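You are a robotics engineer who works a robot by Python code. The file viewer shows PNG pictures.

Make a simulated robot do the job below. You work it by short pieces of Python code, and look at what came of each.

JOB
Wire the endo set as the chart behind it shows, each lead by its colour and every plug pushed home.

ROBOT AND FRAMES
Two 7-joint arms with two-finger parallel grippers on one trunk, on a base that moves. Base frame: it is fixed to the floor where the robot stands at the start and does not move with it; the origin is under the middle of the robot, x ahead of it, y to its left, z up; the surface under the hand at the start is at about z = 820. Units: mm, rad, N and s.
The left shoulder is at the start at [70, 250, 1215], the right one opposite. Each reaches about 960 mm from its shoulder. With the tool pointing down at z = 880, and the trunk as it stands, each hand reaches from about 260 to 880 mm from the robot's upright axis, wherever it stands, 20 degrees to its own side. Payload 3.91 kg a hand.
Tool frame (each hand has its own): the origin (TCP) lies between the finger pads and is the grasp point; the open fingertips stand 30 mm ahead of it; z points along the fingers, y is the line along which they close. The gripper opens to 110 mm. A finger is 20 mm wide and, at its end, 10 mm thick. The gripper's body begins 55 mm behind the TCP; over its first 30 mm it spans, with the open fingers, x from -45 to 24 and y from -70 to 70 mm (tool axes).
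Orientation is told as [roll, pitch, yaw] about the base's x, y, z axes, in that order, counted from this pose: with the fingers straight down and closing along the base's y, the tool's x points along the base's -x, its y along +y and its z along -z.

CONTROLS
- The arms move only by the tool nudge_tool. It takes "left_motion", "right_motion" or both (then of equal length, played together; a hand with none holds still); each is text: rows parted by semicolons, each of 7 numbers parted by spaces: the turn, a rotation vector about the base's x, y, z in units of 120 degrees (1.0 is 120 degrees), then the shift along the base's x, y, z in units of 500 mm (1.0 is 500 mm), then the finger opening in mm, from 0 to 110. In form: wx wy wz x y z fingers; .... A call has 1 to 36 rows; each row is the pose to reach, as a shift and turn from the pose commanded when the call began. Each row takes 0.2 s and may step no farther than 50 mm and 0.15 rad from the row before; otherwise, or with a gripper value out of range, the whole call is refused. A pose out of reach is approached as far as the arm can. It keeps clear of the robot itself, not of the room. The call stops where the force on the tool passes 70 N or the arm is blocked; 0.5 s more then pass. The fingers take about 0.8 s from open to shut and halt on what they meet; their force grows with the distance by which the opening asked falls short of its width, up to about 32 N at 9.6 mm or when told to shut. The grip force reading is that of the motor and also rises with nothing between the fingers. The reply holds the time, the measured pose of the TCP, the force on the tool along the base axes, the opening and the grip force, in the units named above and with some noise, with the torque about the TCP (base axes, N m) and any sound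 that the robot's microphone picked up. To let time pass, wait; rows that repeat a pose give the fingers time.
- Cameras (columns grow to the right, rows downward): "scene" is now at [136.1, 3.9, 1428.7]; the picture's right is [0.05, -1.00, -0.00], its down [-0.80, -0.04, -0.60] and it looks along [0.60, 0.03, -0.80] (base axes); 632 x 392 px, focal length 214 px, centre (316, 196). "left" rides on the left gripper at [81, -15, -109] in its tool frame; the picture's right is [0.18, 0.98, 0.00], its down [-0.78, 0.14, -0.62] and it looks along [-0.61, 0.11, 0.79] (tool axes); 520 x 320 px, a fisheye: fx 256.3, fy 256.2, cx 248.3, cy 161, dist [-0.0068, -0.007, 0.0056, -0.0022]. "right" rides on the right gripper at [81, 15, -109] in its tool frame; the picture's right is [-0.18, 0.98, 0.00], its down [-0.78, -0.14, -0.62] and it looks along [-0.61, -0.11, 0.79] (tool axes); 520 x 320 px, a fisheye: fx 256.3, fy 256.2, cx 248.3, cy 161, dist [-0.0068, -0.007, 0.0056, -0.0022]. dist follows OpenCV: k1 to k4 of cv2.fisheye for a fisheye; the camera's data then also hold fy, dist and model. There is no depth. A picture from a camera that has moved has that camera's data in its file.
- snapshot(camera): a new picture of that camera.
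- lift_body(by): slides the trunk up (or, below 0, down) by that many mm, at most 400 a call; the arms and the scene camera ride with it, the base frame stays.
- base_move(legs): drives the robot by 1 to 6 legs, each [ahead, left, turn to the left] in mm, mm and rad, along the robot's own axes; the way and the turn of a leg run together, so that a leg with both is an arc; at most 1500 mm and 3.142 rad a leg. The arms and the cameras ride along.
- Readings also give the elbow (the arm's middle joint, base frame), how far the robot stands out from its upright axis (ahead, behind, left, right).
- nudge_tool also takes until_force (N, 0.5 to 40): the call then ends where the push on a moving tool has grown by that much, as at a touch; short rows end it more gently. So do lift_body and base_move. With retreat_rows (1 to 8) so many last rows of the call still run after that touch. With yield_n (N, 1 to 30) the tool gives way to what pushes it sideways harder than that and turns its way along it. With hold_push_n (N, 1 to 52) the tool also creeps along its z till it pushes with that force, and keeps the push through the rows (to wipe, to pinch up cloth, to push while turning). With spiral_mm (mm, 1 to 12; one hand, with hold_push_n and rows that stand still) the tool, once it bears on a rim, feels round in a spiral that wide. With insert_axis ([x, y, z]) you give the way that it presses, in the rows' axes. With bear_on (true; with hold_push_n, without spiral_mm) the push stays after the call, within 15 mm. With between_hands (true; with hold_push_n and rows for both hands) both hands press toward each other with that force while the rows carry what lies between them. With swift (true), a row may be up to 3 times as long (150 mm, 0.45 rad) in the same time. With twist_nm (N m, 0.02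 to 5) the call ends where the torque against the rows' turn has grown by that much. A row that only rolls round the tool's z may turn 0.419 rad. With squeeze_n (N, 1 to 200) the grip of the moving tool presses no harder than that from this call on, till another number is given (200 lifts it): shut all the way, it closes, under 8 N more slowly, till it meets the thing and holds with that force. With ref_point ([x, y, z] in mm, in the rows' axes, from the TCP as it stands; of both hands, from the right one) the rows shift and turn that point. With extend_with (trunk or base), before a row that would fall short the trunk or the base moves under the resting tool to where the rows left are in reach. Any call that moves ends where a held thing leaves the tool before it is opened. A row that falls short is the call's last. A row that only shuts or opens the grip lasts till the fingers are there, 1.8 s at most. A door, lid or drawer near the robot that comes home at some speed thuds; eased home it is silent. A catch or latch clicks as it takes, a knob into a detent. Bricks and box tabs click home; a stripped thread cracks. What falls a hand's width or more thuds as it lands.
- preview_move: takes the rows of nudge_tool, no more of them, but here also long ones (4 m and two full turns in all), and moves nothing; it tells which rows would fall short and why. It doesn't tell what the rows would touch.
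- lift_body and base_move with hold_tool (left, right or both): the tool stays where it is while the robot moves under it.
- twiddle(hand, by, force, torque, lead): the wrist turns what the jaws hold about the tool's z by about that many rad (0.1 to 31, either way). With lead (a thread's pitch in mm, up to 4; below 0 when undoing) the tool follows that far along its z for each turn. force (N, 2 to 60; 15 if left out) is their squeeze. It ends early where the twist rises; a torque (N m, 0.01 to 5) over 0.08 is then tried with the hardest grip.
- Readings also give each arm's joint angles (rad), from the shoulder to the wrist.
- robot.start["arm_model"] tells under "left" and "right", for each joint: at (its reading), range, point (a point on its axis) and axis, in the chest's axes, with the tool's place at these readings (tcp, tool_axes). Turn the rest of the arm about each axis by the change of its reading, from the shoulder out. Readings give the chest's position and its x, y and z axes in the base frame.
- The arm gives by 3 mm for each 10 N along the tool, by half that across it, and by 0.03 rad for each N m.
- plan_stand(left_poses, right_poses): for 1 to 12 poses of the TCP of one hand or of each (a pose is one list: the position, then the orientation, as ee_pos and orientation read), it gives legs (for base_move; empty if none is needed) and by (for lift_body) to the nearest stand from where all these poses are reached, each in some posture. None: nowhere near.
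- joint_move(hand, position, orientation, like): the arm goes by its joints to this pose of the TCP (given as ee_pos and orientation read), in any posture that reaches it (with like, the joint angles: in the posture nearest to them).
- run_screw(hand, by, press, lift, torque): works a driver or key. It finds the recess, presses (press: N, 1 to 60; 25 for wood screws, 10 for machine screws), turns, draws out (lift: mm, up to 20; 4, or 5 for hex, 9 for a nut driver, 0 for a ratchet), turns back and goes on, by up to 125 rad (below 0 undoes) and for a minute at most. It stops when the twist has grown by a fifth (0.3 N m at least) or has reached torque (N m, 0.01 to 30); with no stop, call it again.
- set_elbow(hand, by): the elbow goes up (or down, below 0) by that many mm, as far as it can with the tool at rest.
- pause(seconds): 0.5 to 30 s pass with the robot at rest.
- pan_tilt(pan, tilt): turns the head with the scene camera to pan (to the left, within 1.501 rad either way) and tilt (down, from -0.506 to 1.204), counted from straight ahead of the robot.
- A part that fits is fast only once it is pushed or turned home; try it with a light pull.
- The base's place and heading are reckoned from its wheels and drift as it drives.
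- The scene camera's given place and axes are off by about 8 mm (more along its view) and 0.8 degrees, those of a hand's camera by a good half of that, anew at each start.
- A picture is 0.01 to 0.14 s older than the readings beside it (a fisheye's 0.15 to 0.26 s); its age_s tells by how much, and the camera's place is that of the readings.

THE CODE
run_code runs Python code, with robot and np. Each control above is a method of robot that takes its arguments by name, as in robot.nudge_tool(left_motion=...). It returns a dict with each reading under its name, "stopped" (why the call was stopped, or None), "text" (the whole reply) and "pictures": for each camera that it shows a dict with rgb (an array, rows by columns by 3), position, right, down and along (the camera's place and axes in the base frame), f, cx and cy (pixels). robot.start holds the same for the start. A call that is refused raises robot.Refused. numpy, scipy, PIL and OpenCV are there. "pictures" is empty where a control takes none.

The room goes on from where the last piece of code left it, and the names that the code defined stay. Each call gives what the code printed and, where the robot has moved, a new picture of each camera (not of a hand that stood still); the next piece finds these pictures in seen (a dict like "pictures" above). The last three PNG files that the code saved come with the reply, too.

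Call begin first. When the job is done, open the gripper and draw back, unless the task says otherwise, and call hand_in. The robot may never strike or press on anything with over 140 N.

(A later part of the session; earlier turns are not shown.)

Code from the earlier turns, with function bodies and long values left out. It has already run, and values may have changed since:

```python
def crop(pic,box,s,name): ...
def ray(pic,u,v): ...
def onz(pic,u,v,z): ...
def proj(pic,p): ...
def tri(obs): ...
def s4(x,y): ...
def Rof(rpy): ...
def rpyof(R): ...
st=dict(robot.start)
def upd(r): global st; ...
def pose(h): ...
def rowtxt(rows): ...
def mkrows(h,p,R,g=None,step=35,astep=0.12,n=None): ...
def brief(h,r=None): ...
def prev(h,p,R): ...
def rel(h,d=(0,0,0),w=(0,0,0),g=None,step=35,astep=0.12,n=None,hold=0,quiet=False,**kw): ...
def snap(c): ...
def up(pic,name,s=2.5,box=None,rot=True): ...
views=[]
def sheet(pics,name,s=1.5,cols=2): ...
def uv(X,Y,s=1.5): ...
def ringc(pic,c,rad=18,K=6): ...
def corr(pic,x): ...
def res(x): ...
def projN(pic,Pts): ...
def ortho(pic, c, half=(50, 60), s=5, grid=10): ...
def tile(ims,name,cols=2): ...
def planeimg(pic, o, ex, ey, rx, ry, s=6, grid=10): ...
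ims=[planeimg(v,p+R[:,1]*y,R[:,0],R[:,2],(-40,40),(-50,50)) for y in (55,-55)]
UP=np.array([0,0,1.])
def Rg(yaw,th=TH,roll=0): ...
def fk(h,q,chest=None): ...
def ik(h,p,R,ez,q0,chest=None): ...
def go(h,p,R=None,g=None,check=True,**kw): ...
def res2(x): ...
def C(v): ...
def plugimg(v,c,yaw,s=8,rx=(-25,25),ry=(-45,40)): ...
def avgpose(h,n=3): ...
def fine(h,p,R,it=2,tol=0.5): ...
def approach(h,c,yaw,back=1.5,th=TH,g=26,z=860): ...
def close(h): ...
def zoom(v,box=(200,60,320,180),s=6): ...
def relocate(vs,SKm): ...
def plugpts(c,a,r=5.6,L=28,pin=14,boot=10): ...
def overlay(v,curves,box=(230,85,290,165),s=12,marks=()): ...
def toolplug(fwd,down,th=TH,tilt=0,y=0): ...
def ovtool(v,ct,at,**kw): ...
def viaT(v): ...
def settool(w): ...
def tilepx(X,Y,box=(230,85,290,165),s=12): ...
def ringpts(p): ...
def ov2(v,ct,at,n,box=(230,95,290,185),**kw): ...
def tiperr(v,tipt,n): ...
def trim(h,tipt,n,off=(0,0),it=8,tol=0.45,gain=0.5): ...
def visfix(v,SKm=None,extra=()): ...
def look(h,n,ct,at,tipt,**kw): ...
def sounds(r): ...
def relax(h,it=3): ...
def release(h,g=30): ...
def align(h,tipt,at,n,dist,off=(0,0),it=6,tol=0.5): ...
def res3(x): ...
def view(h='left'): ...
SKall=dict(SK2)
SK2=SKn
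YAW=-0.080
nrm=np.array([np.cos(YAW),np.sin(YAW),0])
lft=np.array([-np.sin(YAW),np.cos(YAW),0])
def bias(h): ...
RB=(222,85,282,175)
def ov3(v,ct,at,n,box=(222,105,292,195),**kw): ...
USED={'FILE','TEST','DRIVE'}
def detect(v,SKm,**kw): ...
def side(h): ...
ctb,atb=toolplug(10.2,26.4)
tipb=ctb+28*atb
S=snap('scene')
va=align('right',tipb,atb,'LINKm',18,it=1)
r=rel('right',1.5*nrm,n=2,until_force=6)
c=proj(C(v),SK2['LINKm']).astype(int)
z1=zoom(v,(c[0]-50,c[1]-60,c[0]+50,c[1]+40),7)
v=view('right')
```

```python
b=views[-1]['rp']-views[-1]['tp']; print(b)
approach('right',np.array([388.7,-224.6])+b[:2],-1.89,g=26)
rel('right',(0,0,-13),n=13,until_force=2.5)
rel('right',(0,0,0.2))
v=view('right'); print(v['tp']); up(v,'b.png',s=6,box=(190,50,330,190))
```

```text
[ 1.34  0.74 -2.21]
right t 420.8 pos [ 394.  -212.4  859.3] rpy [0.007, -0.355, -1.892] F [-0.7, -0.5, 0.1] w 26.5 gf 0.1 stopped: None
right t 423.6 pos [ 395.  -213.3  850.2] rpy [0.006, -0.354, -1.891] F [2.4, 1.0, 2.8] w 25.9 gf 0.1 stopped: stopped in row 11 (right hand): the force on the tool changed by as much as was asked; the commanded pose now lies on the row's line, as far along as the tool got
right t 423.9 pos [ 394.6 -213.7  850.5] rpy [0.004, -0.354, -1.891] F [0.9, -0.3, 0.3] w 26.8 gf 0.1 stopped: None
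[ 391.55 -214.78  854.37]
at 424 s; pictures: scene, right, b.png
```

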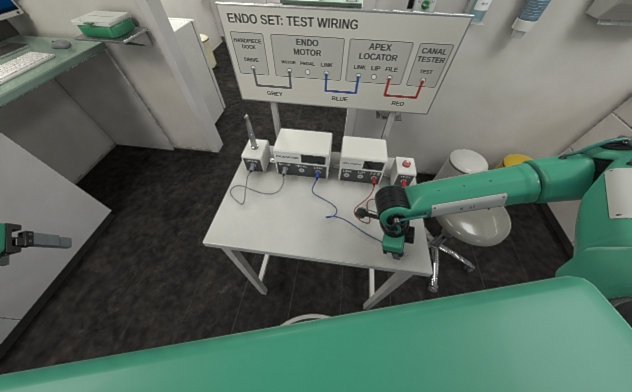

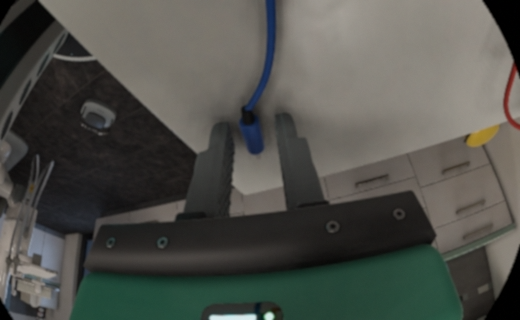

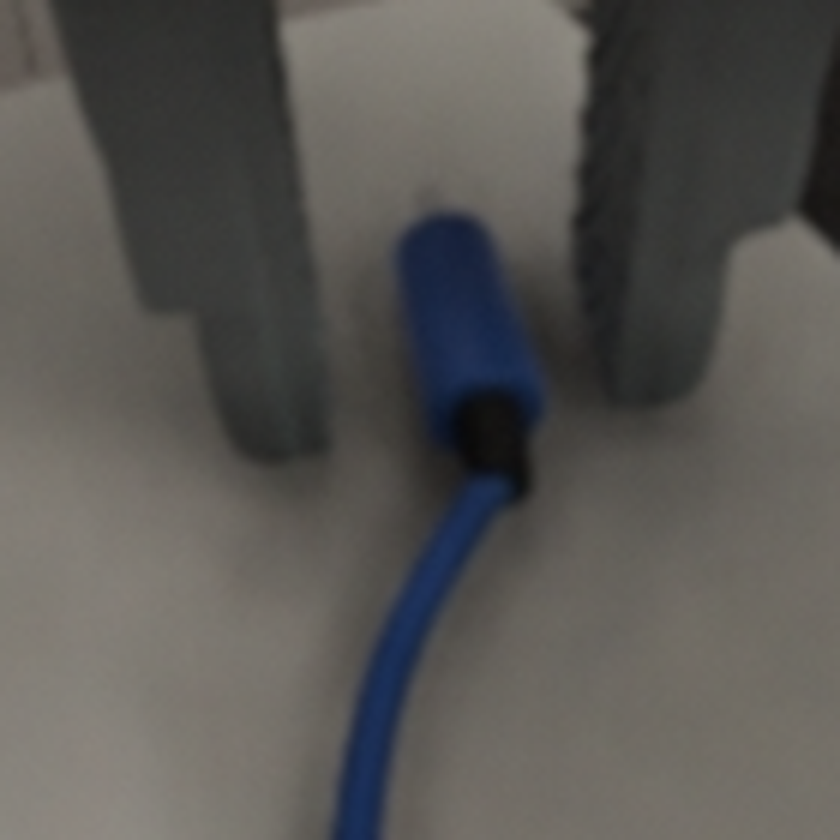

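```python
a=np.array([np.cos(-1.89),np.sin(-1.89),0]); l=np.array([-a[1],a[0],0])
rel('right',1.5*a-1.0*l+0.2*UP,hold=1)
close('right'); v0=view('right'); print(v0['tp'],rpyof(v0['tR']))
rel('right',(0,15,50),step=10); vgrip=view('right')
go('right',[420,-120,970],Rg(-1.3),step=15,astep=0.08)
go('right',[500,-60,965],Rg(-0.4),step=15,astep=0.08)
go('right',[565,-68,912],Rg(YAW),step=15,astep=0.08); va=view('right')
S=snap('scene'); crop(S,(180,110,450,280),4,'b.png')
tile([ovtool(vgrip,ctb,atb,box=RB),ovtool(va,ctb,atb,box=RB)],'a.png')
```

```text
right t 424.9 pos [ 392.7 -214.5  851.7] rpy [0.006, -0.354, -1.891] F [0.7, 0.5, 0.0] w 26.8 gf 0.0 stopped: None
right t 427.9 pos [ 392.3 -215.1  851.5] rpy [0.006, -0.359, -1.891] F [0.9, 0.0, 0.4] w 10.0 gf 32.2 stopped: None
[ 390.34 -215.32  853.43] [ 0.   -0.36 -1.89]
right t 430.7 pos [ 393.8 -200.1  901.1] rpy [0.006, -0.359, -1.891] F [-0.1, -0.6, -0.4] w 10.0 gf 32.1 stopped: None
right t 433.5 pos [ 419.  -120.4  971.3] rpy [-0.003, -0.356, -1.297] F [-0.7, -1.0, 0.0] w 10.0 gf 32.1 stopped: None
right t 436.4 pos [501.7 -58.6 962.5] rpy [0.003, -0.358, -0.4] F [-0.1, -0.1, 0.7] w 10.0 gf 31.7 stopped: None
right t 438.2 pos [563.5 -68.6 912.7] rpy [0.003, -0.363, -0.083] F [0.0, -0.6, -0.8] w 10.0 gf 32.2 stopped: None
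at 439 s; pictures: scene, right, b.png, a.png
```

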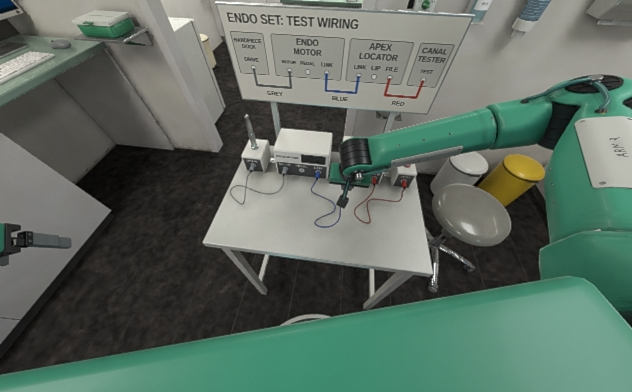

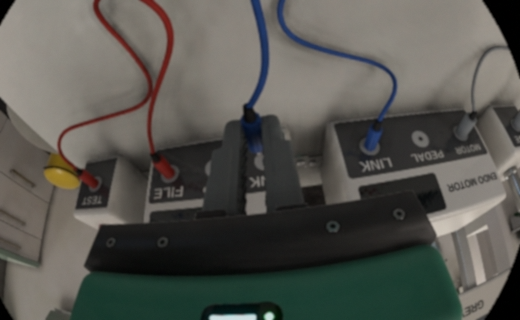

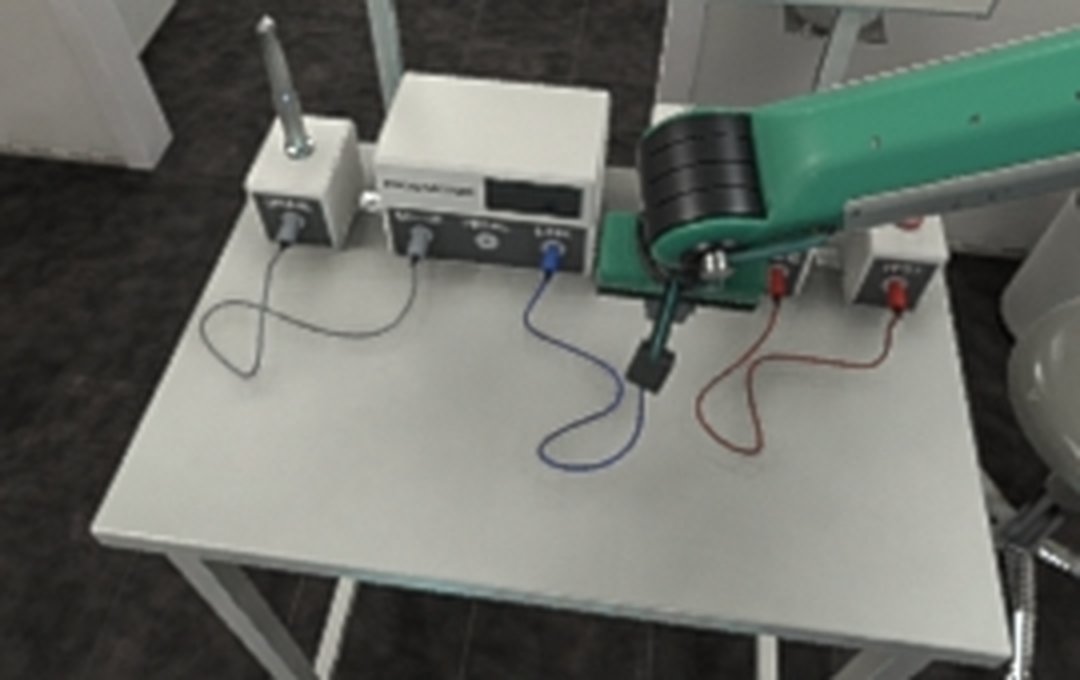

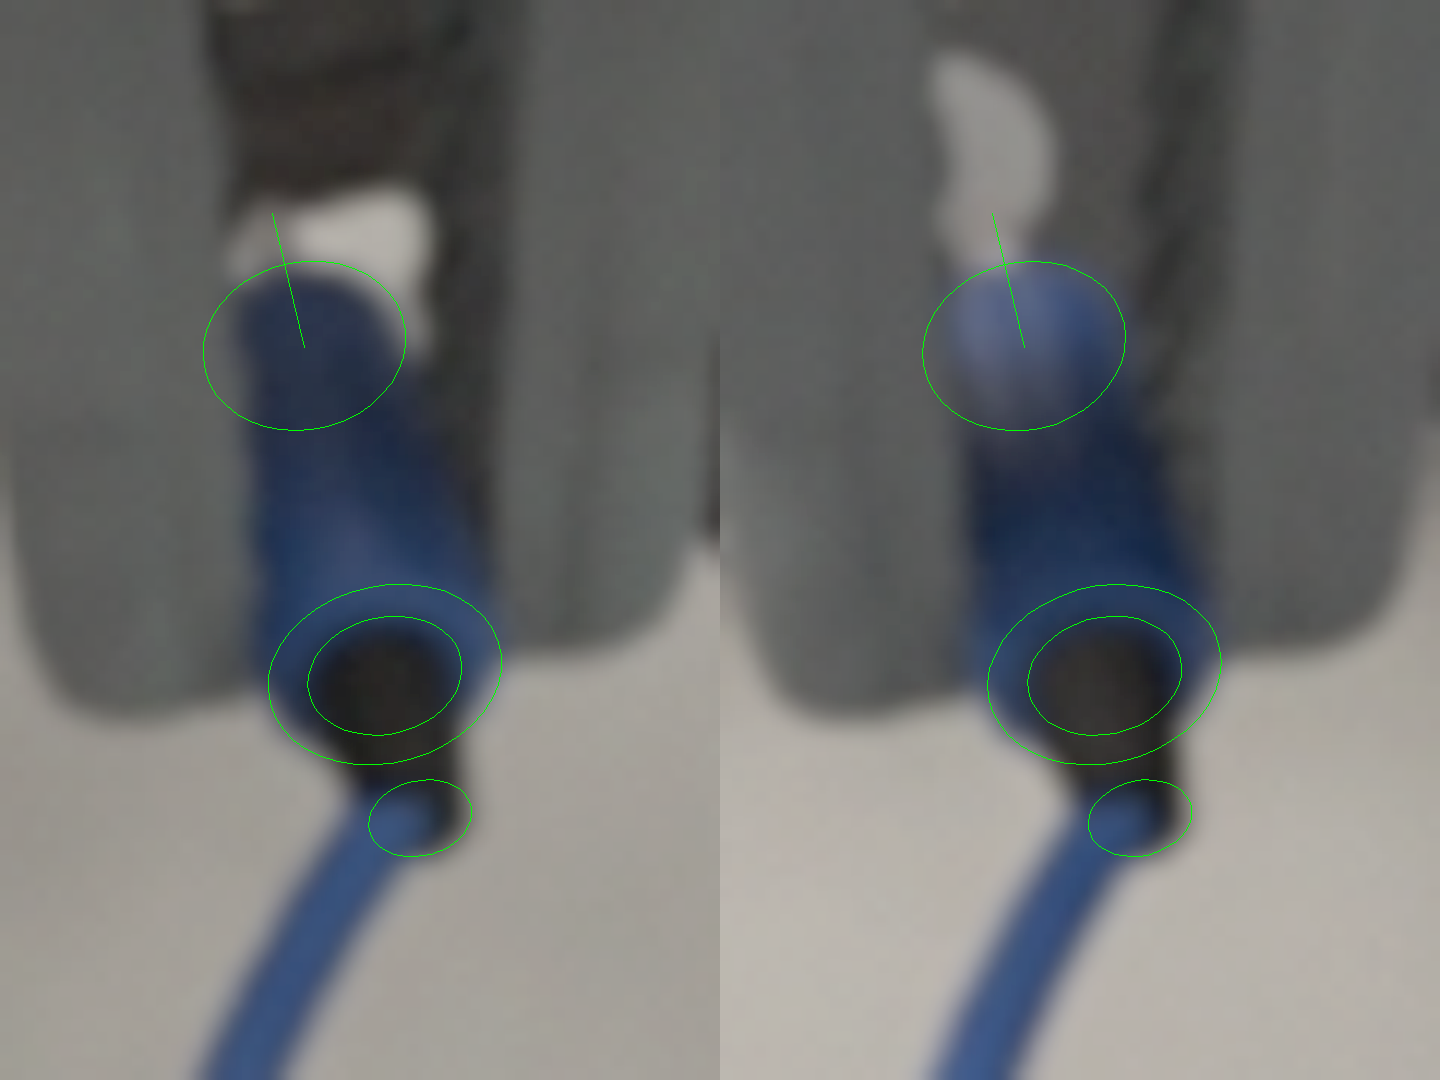

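```python
USED.add('LINKa')
va=align('right',tipb,atb,'LINKa',18,it=1)
v=align('right',tipb,atb,'LINKa',4,off=(-0.2,0))
tile([ov3(va,ctb,atb,'LINKa',box=(222,95,292,185)),ov3(v,ctb,atb,'LINKa',box=(222,95,292,185))],'a.png')
```

```text
[-32.95  -1.13  27.69] ['PEDAL'] 0.01 [-2.  2.  3.]
[ 0.05  0.39 -0.22] ['PEDAL'] 0.01 [-1.  1.  3.]
right t 441.6 pos [596.8 -70.3 885.3] rpy [0.003, -0.361, -0.084] F [-0.7, 0.5, 0.1] w 10.0 gf 32.4 stopped: None
[-13.91   0.56  -0.21] ['PEDAL'] 0.01 [-1.  1.  3.]
[-0.88 -0.39 -0.15] ['PEDAL', 'LIP'] 0.05 [-4.  3.  4.]
right t 443.5 pos [610.2 -71.5 885.8] rpy [0.003, -0.361, -0.084] F [0.8, 0.2, 0.5] w 10.0 gf 31.6 stopped: None
at 444 s; pictures: scene, right, a.png
```

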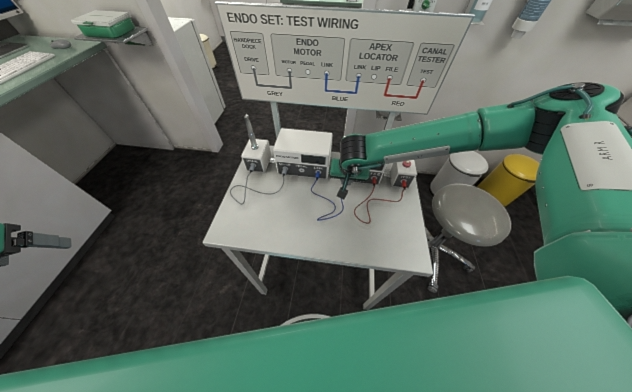

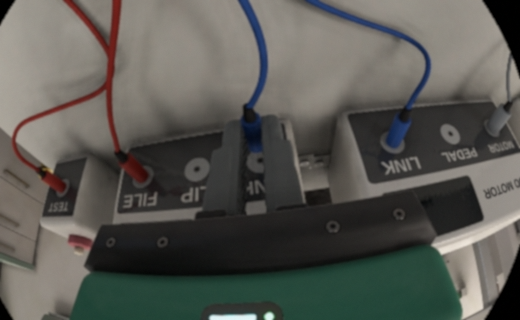

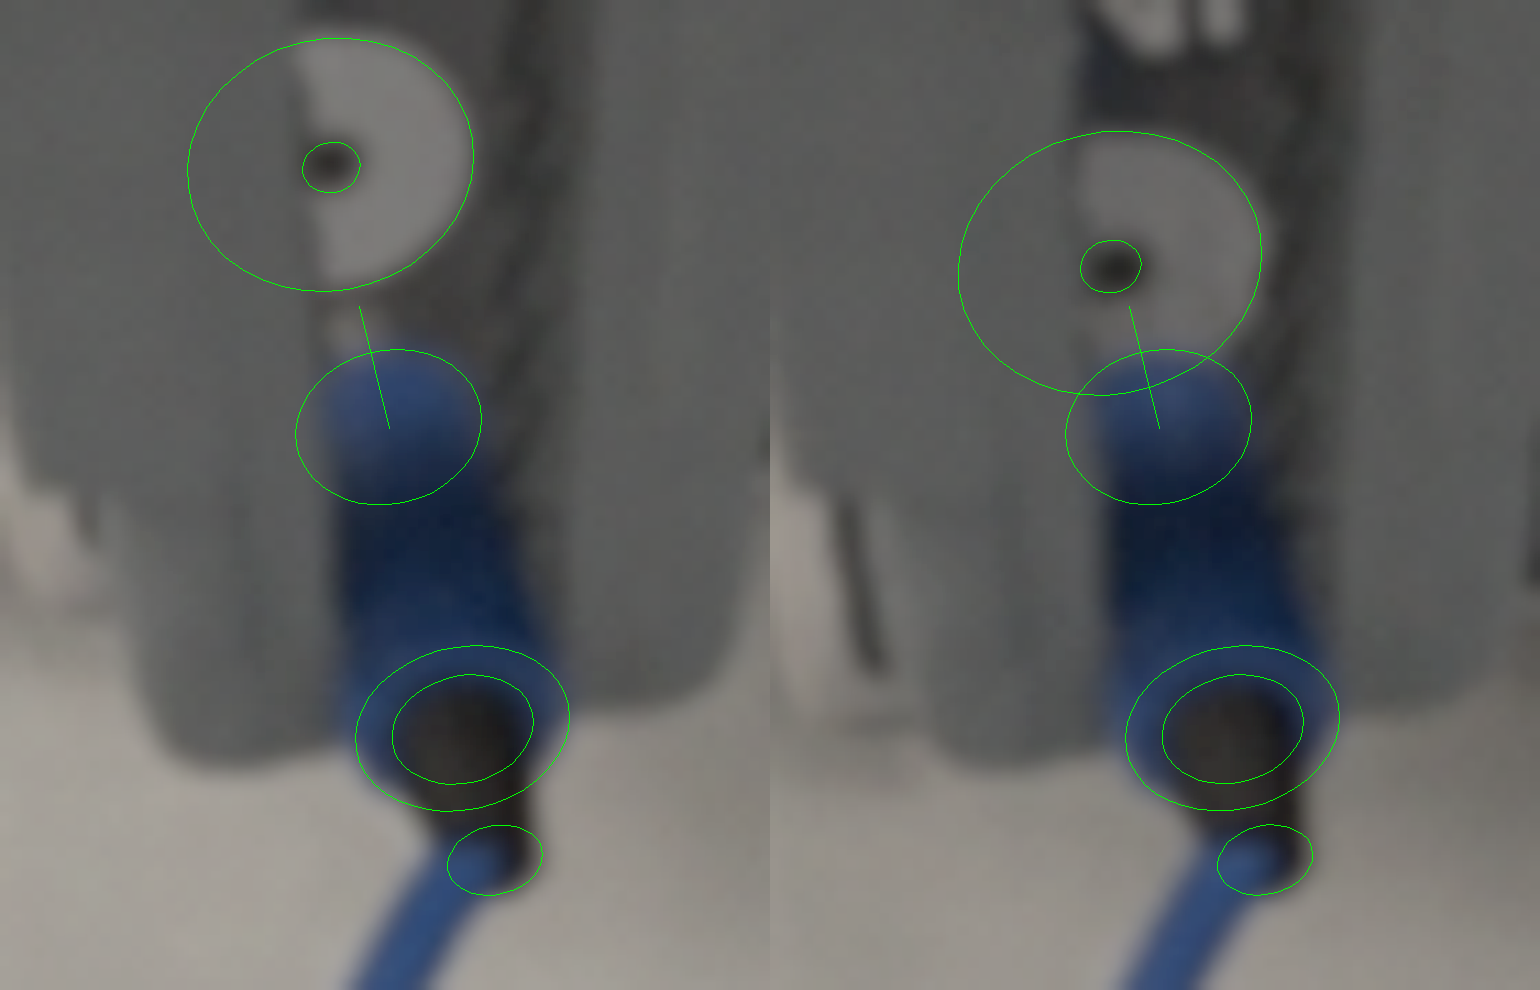

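```python
r=rel('right',13*nrm+0.3*lft+0.2*UP,n=15,until_force=8); sounds(r)
v=look('right','LINKa',ctb,atb,tipb)
if not r['stopped']:
    r=rel('right',12*nrm+side('right'),n=15,until_force=15); sounds(r)
    v=look('right','LINKa',ctb,atb,tipb)
tile([ov3(v,ctb,atb,'LINKa',box=(222,95,292,185))],'a.png',cols=1)
```

```text
right t 446.8 pos [622.7 -73.2 885.9] rpy [-0.002, -0.358, -0.085] F [-3.7, -2.6, 2.1] w 10.0 gf 32.1 stopped: None
tip [ 7.37 -0.66 -0.12] ['PEDAL', 'LIP'] 0.03 F [-4.2, -3.3, 1.5] T [-0.1, 0.07, -0.12] w 10.0
right t 450.6 pos [629.5 -73.5 886.2] rpy [0.0, -0.348, -0.079] F [-15.2, -1.0, 0.0] w 10.0 gf 32.3 stopped: None
  > heard: snap
tip [14.   -0.62 -0.14] ['PEDAL', 'LIP'] 0.04 F [-16.0, -1.6, -0.3] T [-0.02, 0.37, -0.02] w 10.0
at 451 s; pictures: scene, right, a.png
```

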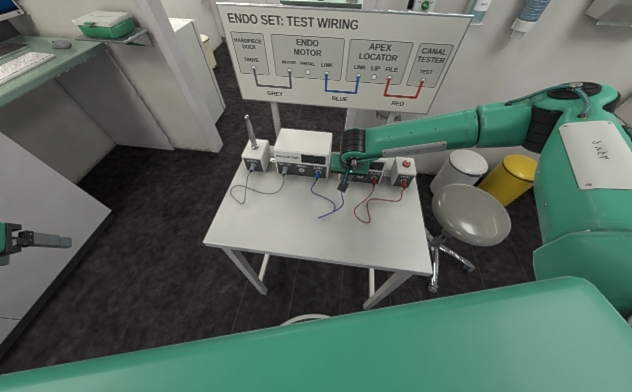

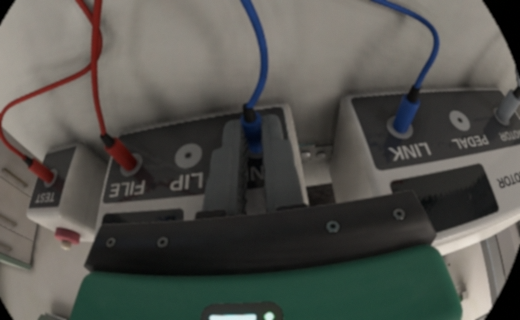

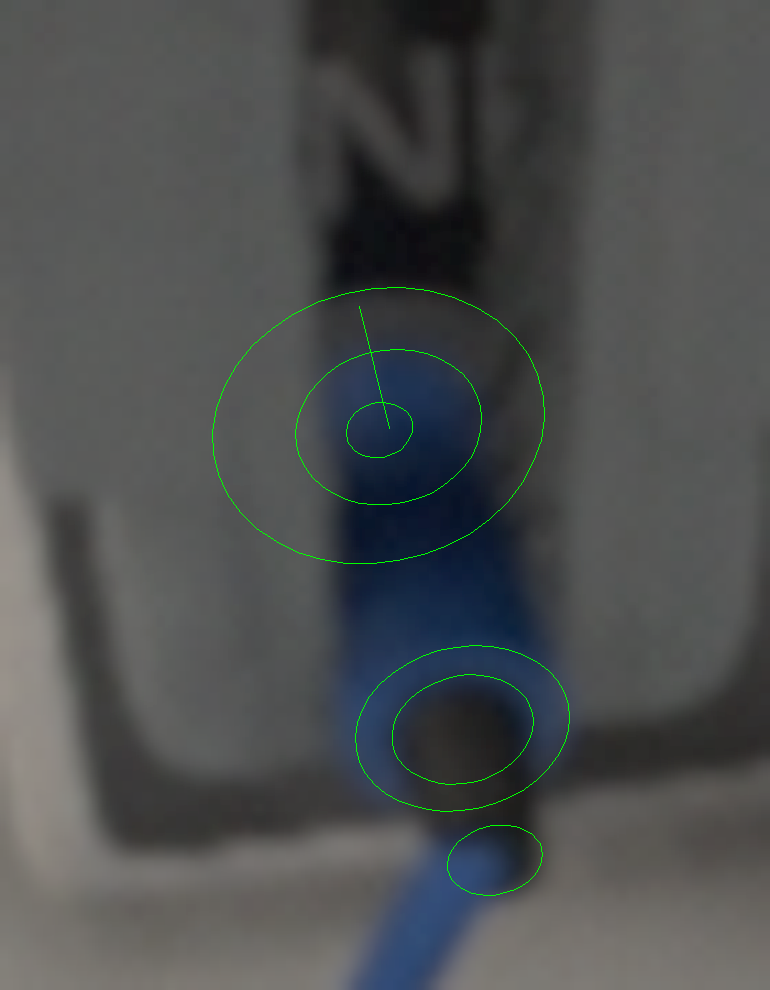

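```python
release('right',g=30)
go('right',[520,-150,1020],Rg(-0.1),g=110)
go('right',[440,-380,1120],Rg(0,0.1))
r=upd(robot.base_move(legs=[[0,0,-0.21]])); print(st['robot x, y, heading'],r['stopped']); upd(robot.pan_tilt(pan=0.0,tilt=0.927))
fv=[]
for p,yaw in [([540,300,960],-0.9),([550,130,955],-1.0),([540,-80,955],-1.0)]:
    go('left',p,Rg(yaw,0.25),g=110); fv.append(view('left'))
sheet(fv,'a.png',s=1.5)
ims=[]
for n,k in [('DRIVE',0),('MOTOR',0),('LINKm',1),('LINKa',1),('FILE',2),('TEST',2)]:
    c=proj(C(fv[k]),SKall[n]-8*nrm).astype(int); ims.append(zoom(fv[k],(c[0]-30,c[1]-30,c[0]+30,c[1]+30),8))
tile(ims,'b.png',cols=3)
```

```text
right t 454.2 pos [629.2 -73.7 885.9] rpy [0.001, -0.36, -0.08] F [-2.6, 0.5, -0.7] w 10.0 gf 32.6 stopped: None
right t 457.2 pos [630.3 -74.2 885.8] rpy [0.0, -0.363, -0.078] F [-0.5, 0.6, -0.2] w 30.0 gf 0.1 stopped: None
right t 458.6 pos [617.6 -72.1 930.3] rpy [0.0, -0.363, -0.078] F [0.4, 0.5, 0.1] w 30.0 gf 0.0 stopped: None
right t 460.1 pos [ 520.1 -150.7 1021.2] rpy [0.003, -0.36, -0.099] F [-0.1, 0.0, 0.0] w 110.2 gf 0.1 stopped: None
right t 462.2 pos [ 440.5 -380.7 1118.2] rpy [-0.005, -0.099, 0.0] F [-1.3, -0.1, 0.2] w 110.2 gf 0.0 stopped: None
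[-1.7, 0.7, 0.001] None
Traceback (most recent call last):
  File "code66", line 8, in <module>
    go('left',p,Rg(yaw,0.25),g=110); fv.append(view('left'))
    ~~^^^^^^^^^^^^^^^^^^^^^^^^^^^^^
  File "code12", line 8, in go
    if 'every row' not in t: raise Exception(t)
                             ^^^^^^^^^^^^^^^^^^
Exception: left hand would fall short: row 9, 10 (row 9: joint 7 at its end (1 is at the shoulder); short by 7.0 mm and 0.035 rad; another posture of the arm reaches the last pose; with extend_with the robot looks for a place from which the rows are in reach)
at 465 s; pictures: scene, right, left
```

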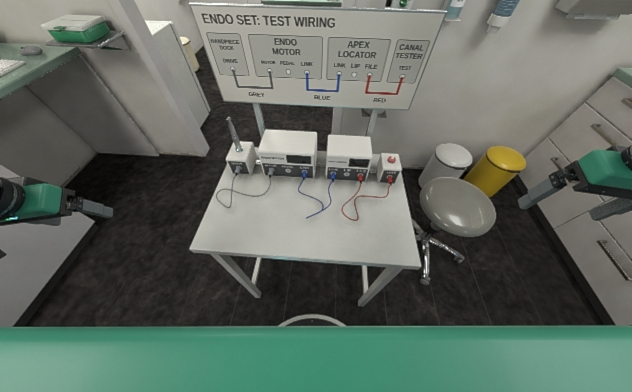

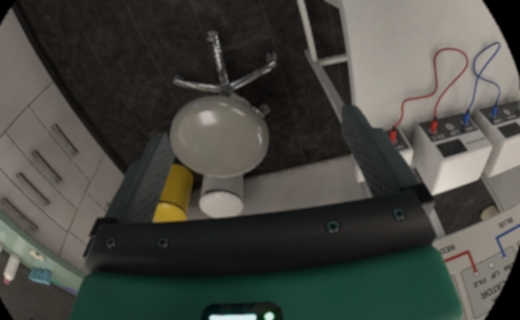

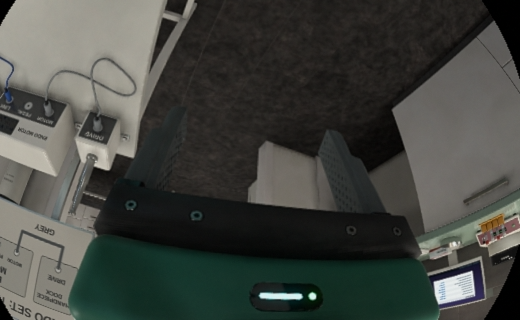

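```python
go('left',[500,250,1030],Rg(0.6,0.25),g=110)
fv=[]
for p,yaw in [([560,150,965],1.0),([550,-10,965],1.0),([545,-190,965],0.9)]:
    go('left',p,Rg(yaw,0.25),g=110); fv.append(view('left'))
sheet(fv,'a.png',s=1.5)
ims=[]
for n,k in [('DRIVE',0),('MOTOR',0),('LINKm',1),('LINKa',1),('FILE',2),('TEST',2)]:
    c=proj(C(fv[k]),SKall[n]-8*nrm).astype(int); ims.append(zoom(fv[k],(c[0]-30,c[1]-30,c[0]+30,c[1]+30),8))
tile(ims,'b.png',cols=3)
```

```text
left t 466.6 pos [ 502.7  247.1 1030.5] rpy [0.007, -0.25, 0.605] F [1.2, 0.6, -0.4] w 109.8 gf 0.0 stopped: None
left t 467.8 pos [557.4 150.8 963.5] rpy [0.0, -0.252, 0.993] F [0.7, 0.3, 0.2] w 109.8 gf 0.0 stopped: None
left t 469.8 pos [550.7  -7.9 965.5] rpy [0.0, -0.252, 1.0] F [-0.2, -0.6, -1.4] w 109.8 gf 0.1 stopped: None
left t 472.0 pos [ 544.5 -194.7  968.2] rpy [0.004, -0.251, 0.904] F [0.3, 0.2, -0.7] w 109.8 gf 0.2 stopped: None
at 473 s; pictures: scene, left, a.png, b.png
```

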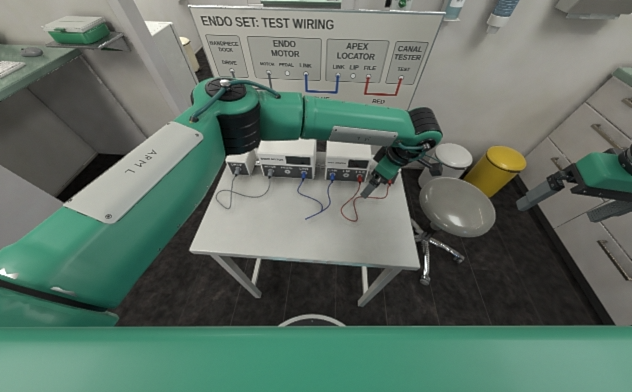

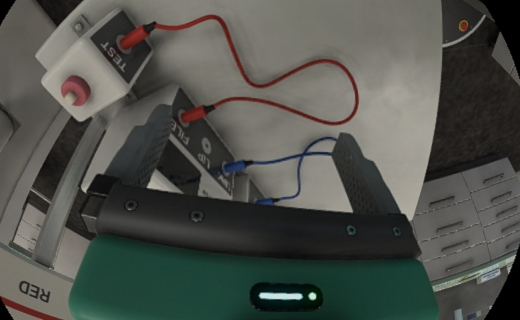

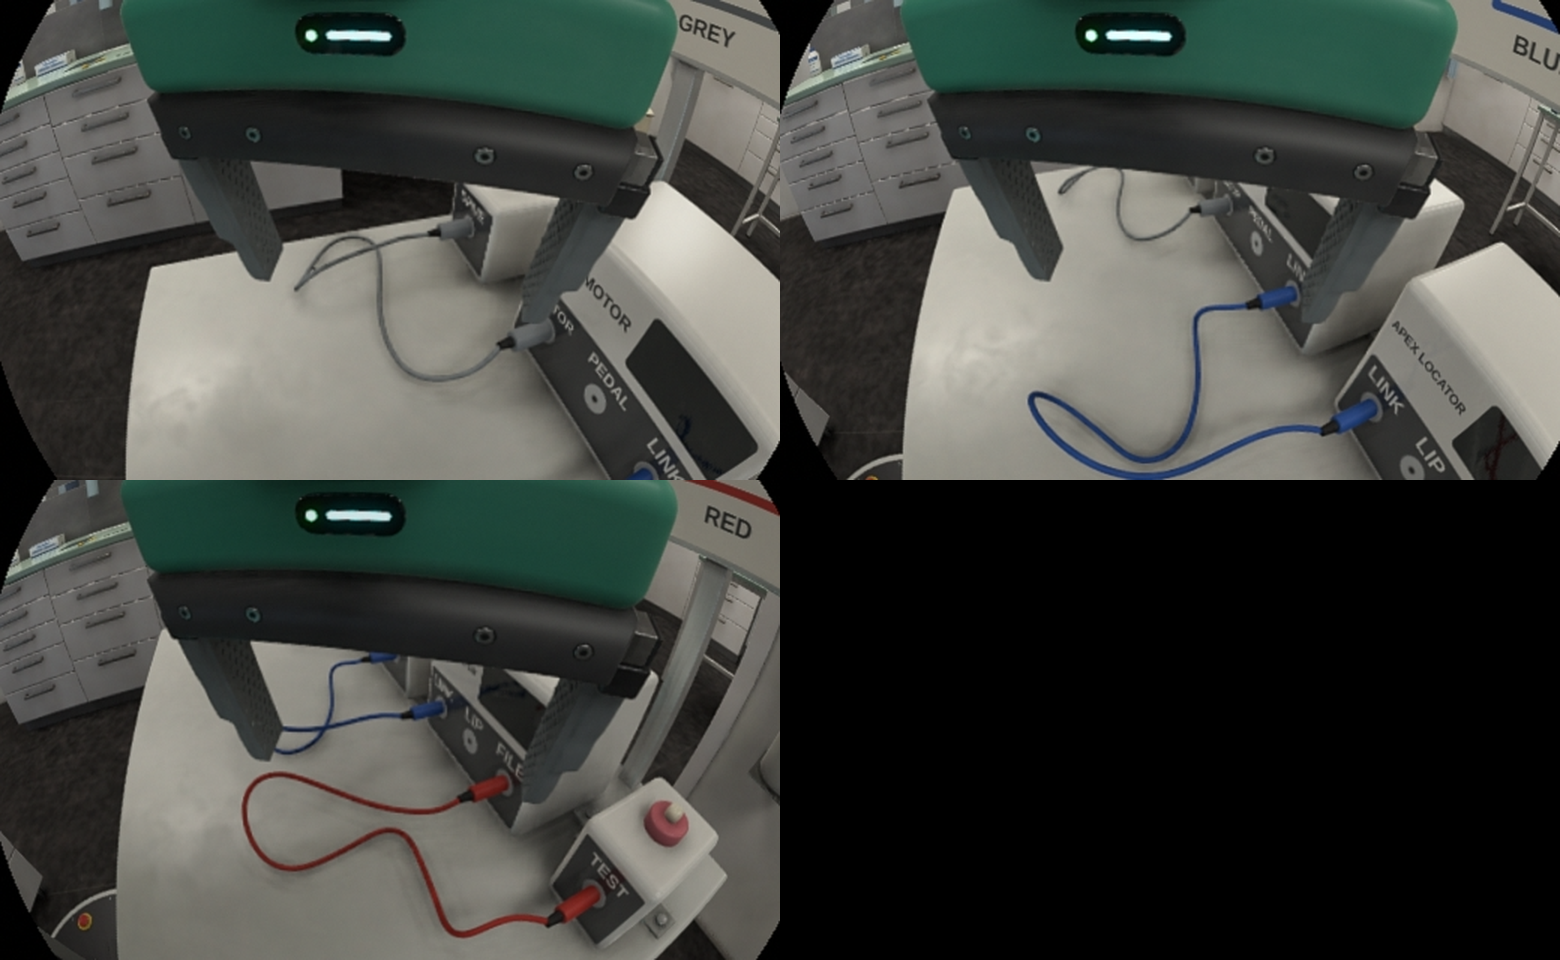

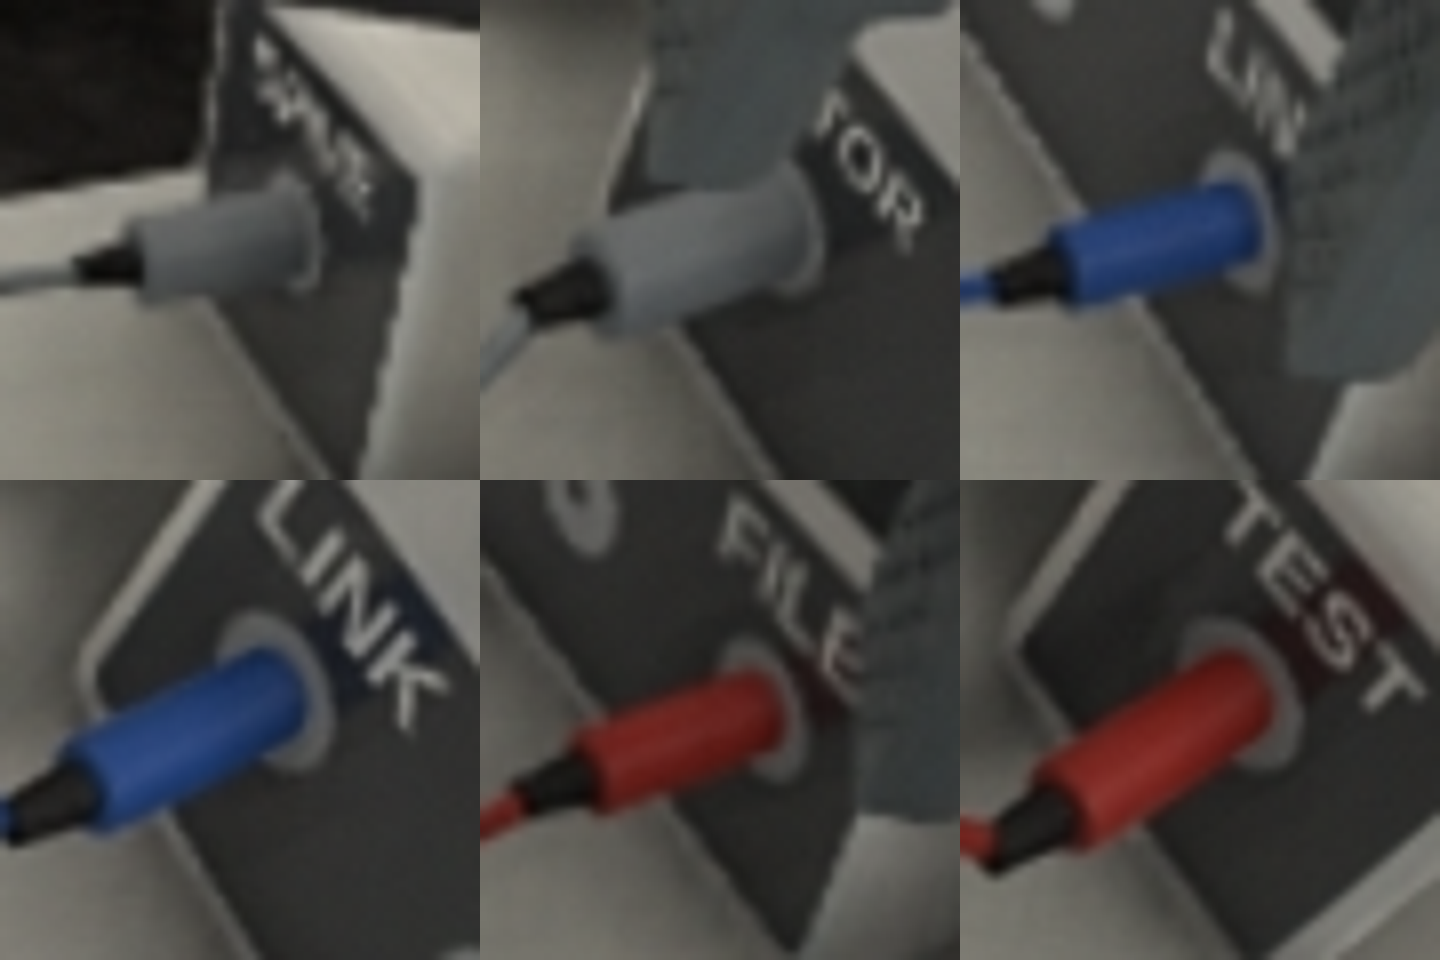

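```python
go('left',[490,0,1060],Rg(0.5,0.2),g=110)
go('left',[430,380,1120],Rg(0,0.1),g=110)
upd(robot.pause(seconds=2)); S=snap('scene'); crop(S,(175,0,455,290),4,'a.png')
```

```text
left t 474.4 pos [ 491.1    2.6 1058.7] rpy [0.0, -0.199, 0.497] F [-0.2, -0.1, 0.5] w 109.8 gf 0.0 stopped: None
left t 477.8 pos [ 430.1  377.8 1118.9] rpy [-0.006, -0.096, 0.008] F [0.2, -0.8, -0.2] w 109.8 gf 0.1 stopped: None
at 480 s; pictures: scene, left, a.png
```

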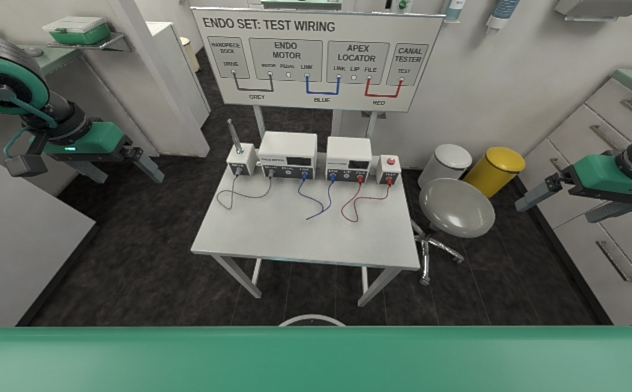

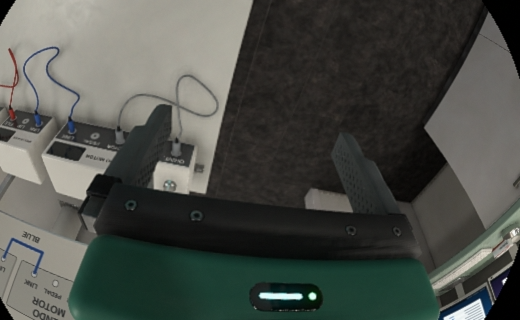

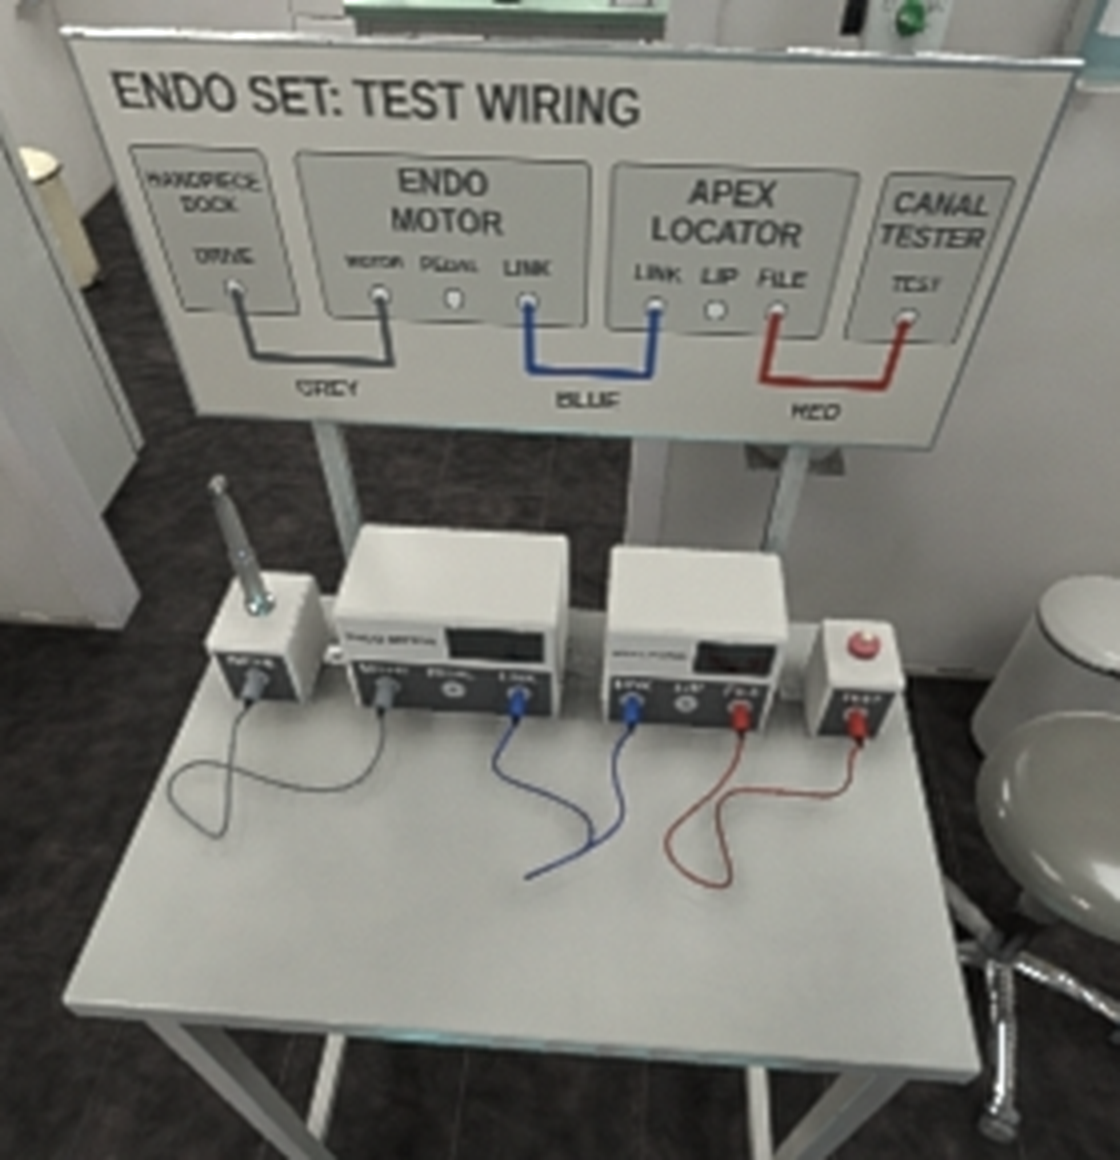

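Request:
hand_in()

```text
Handed in.
```

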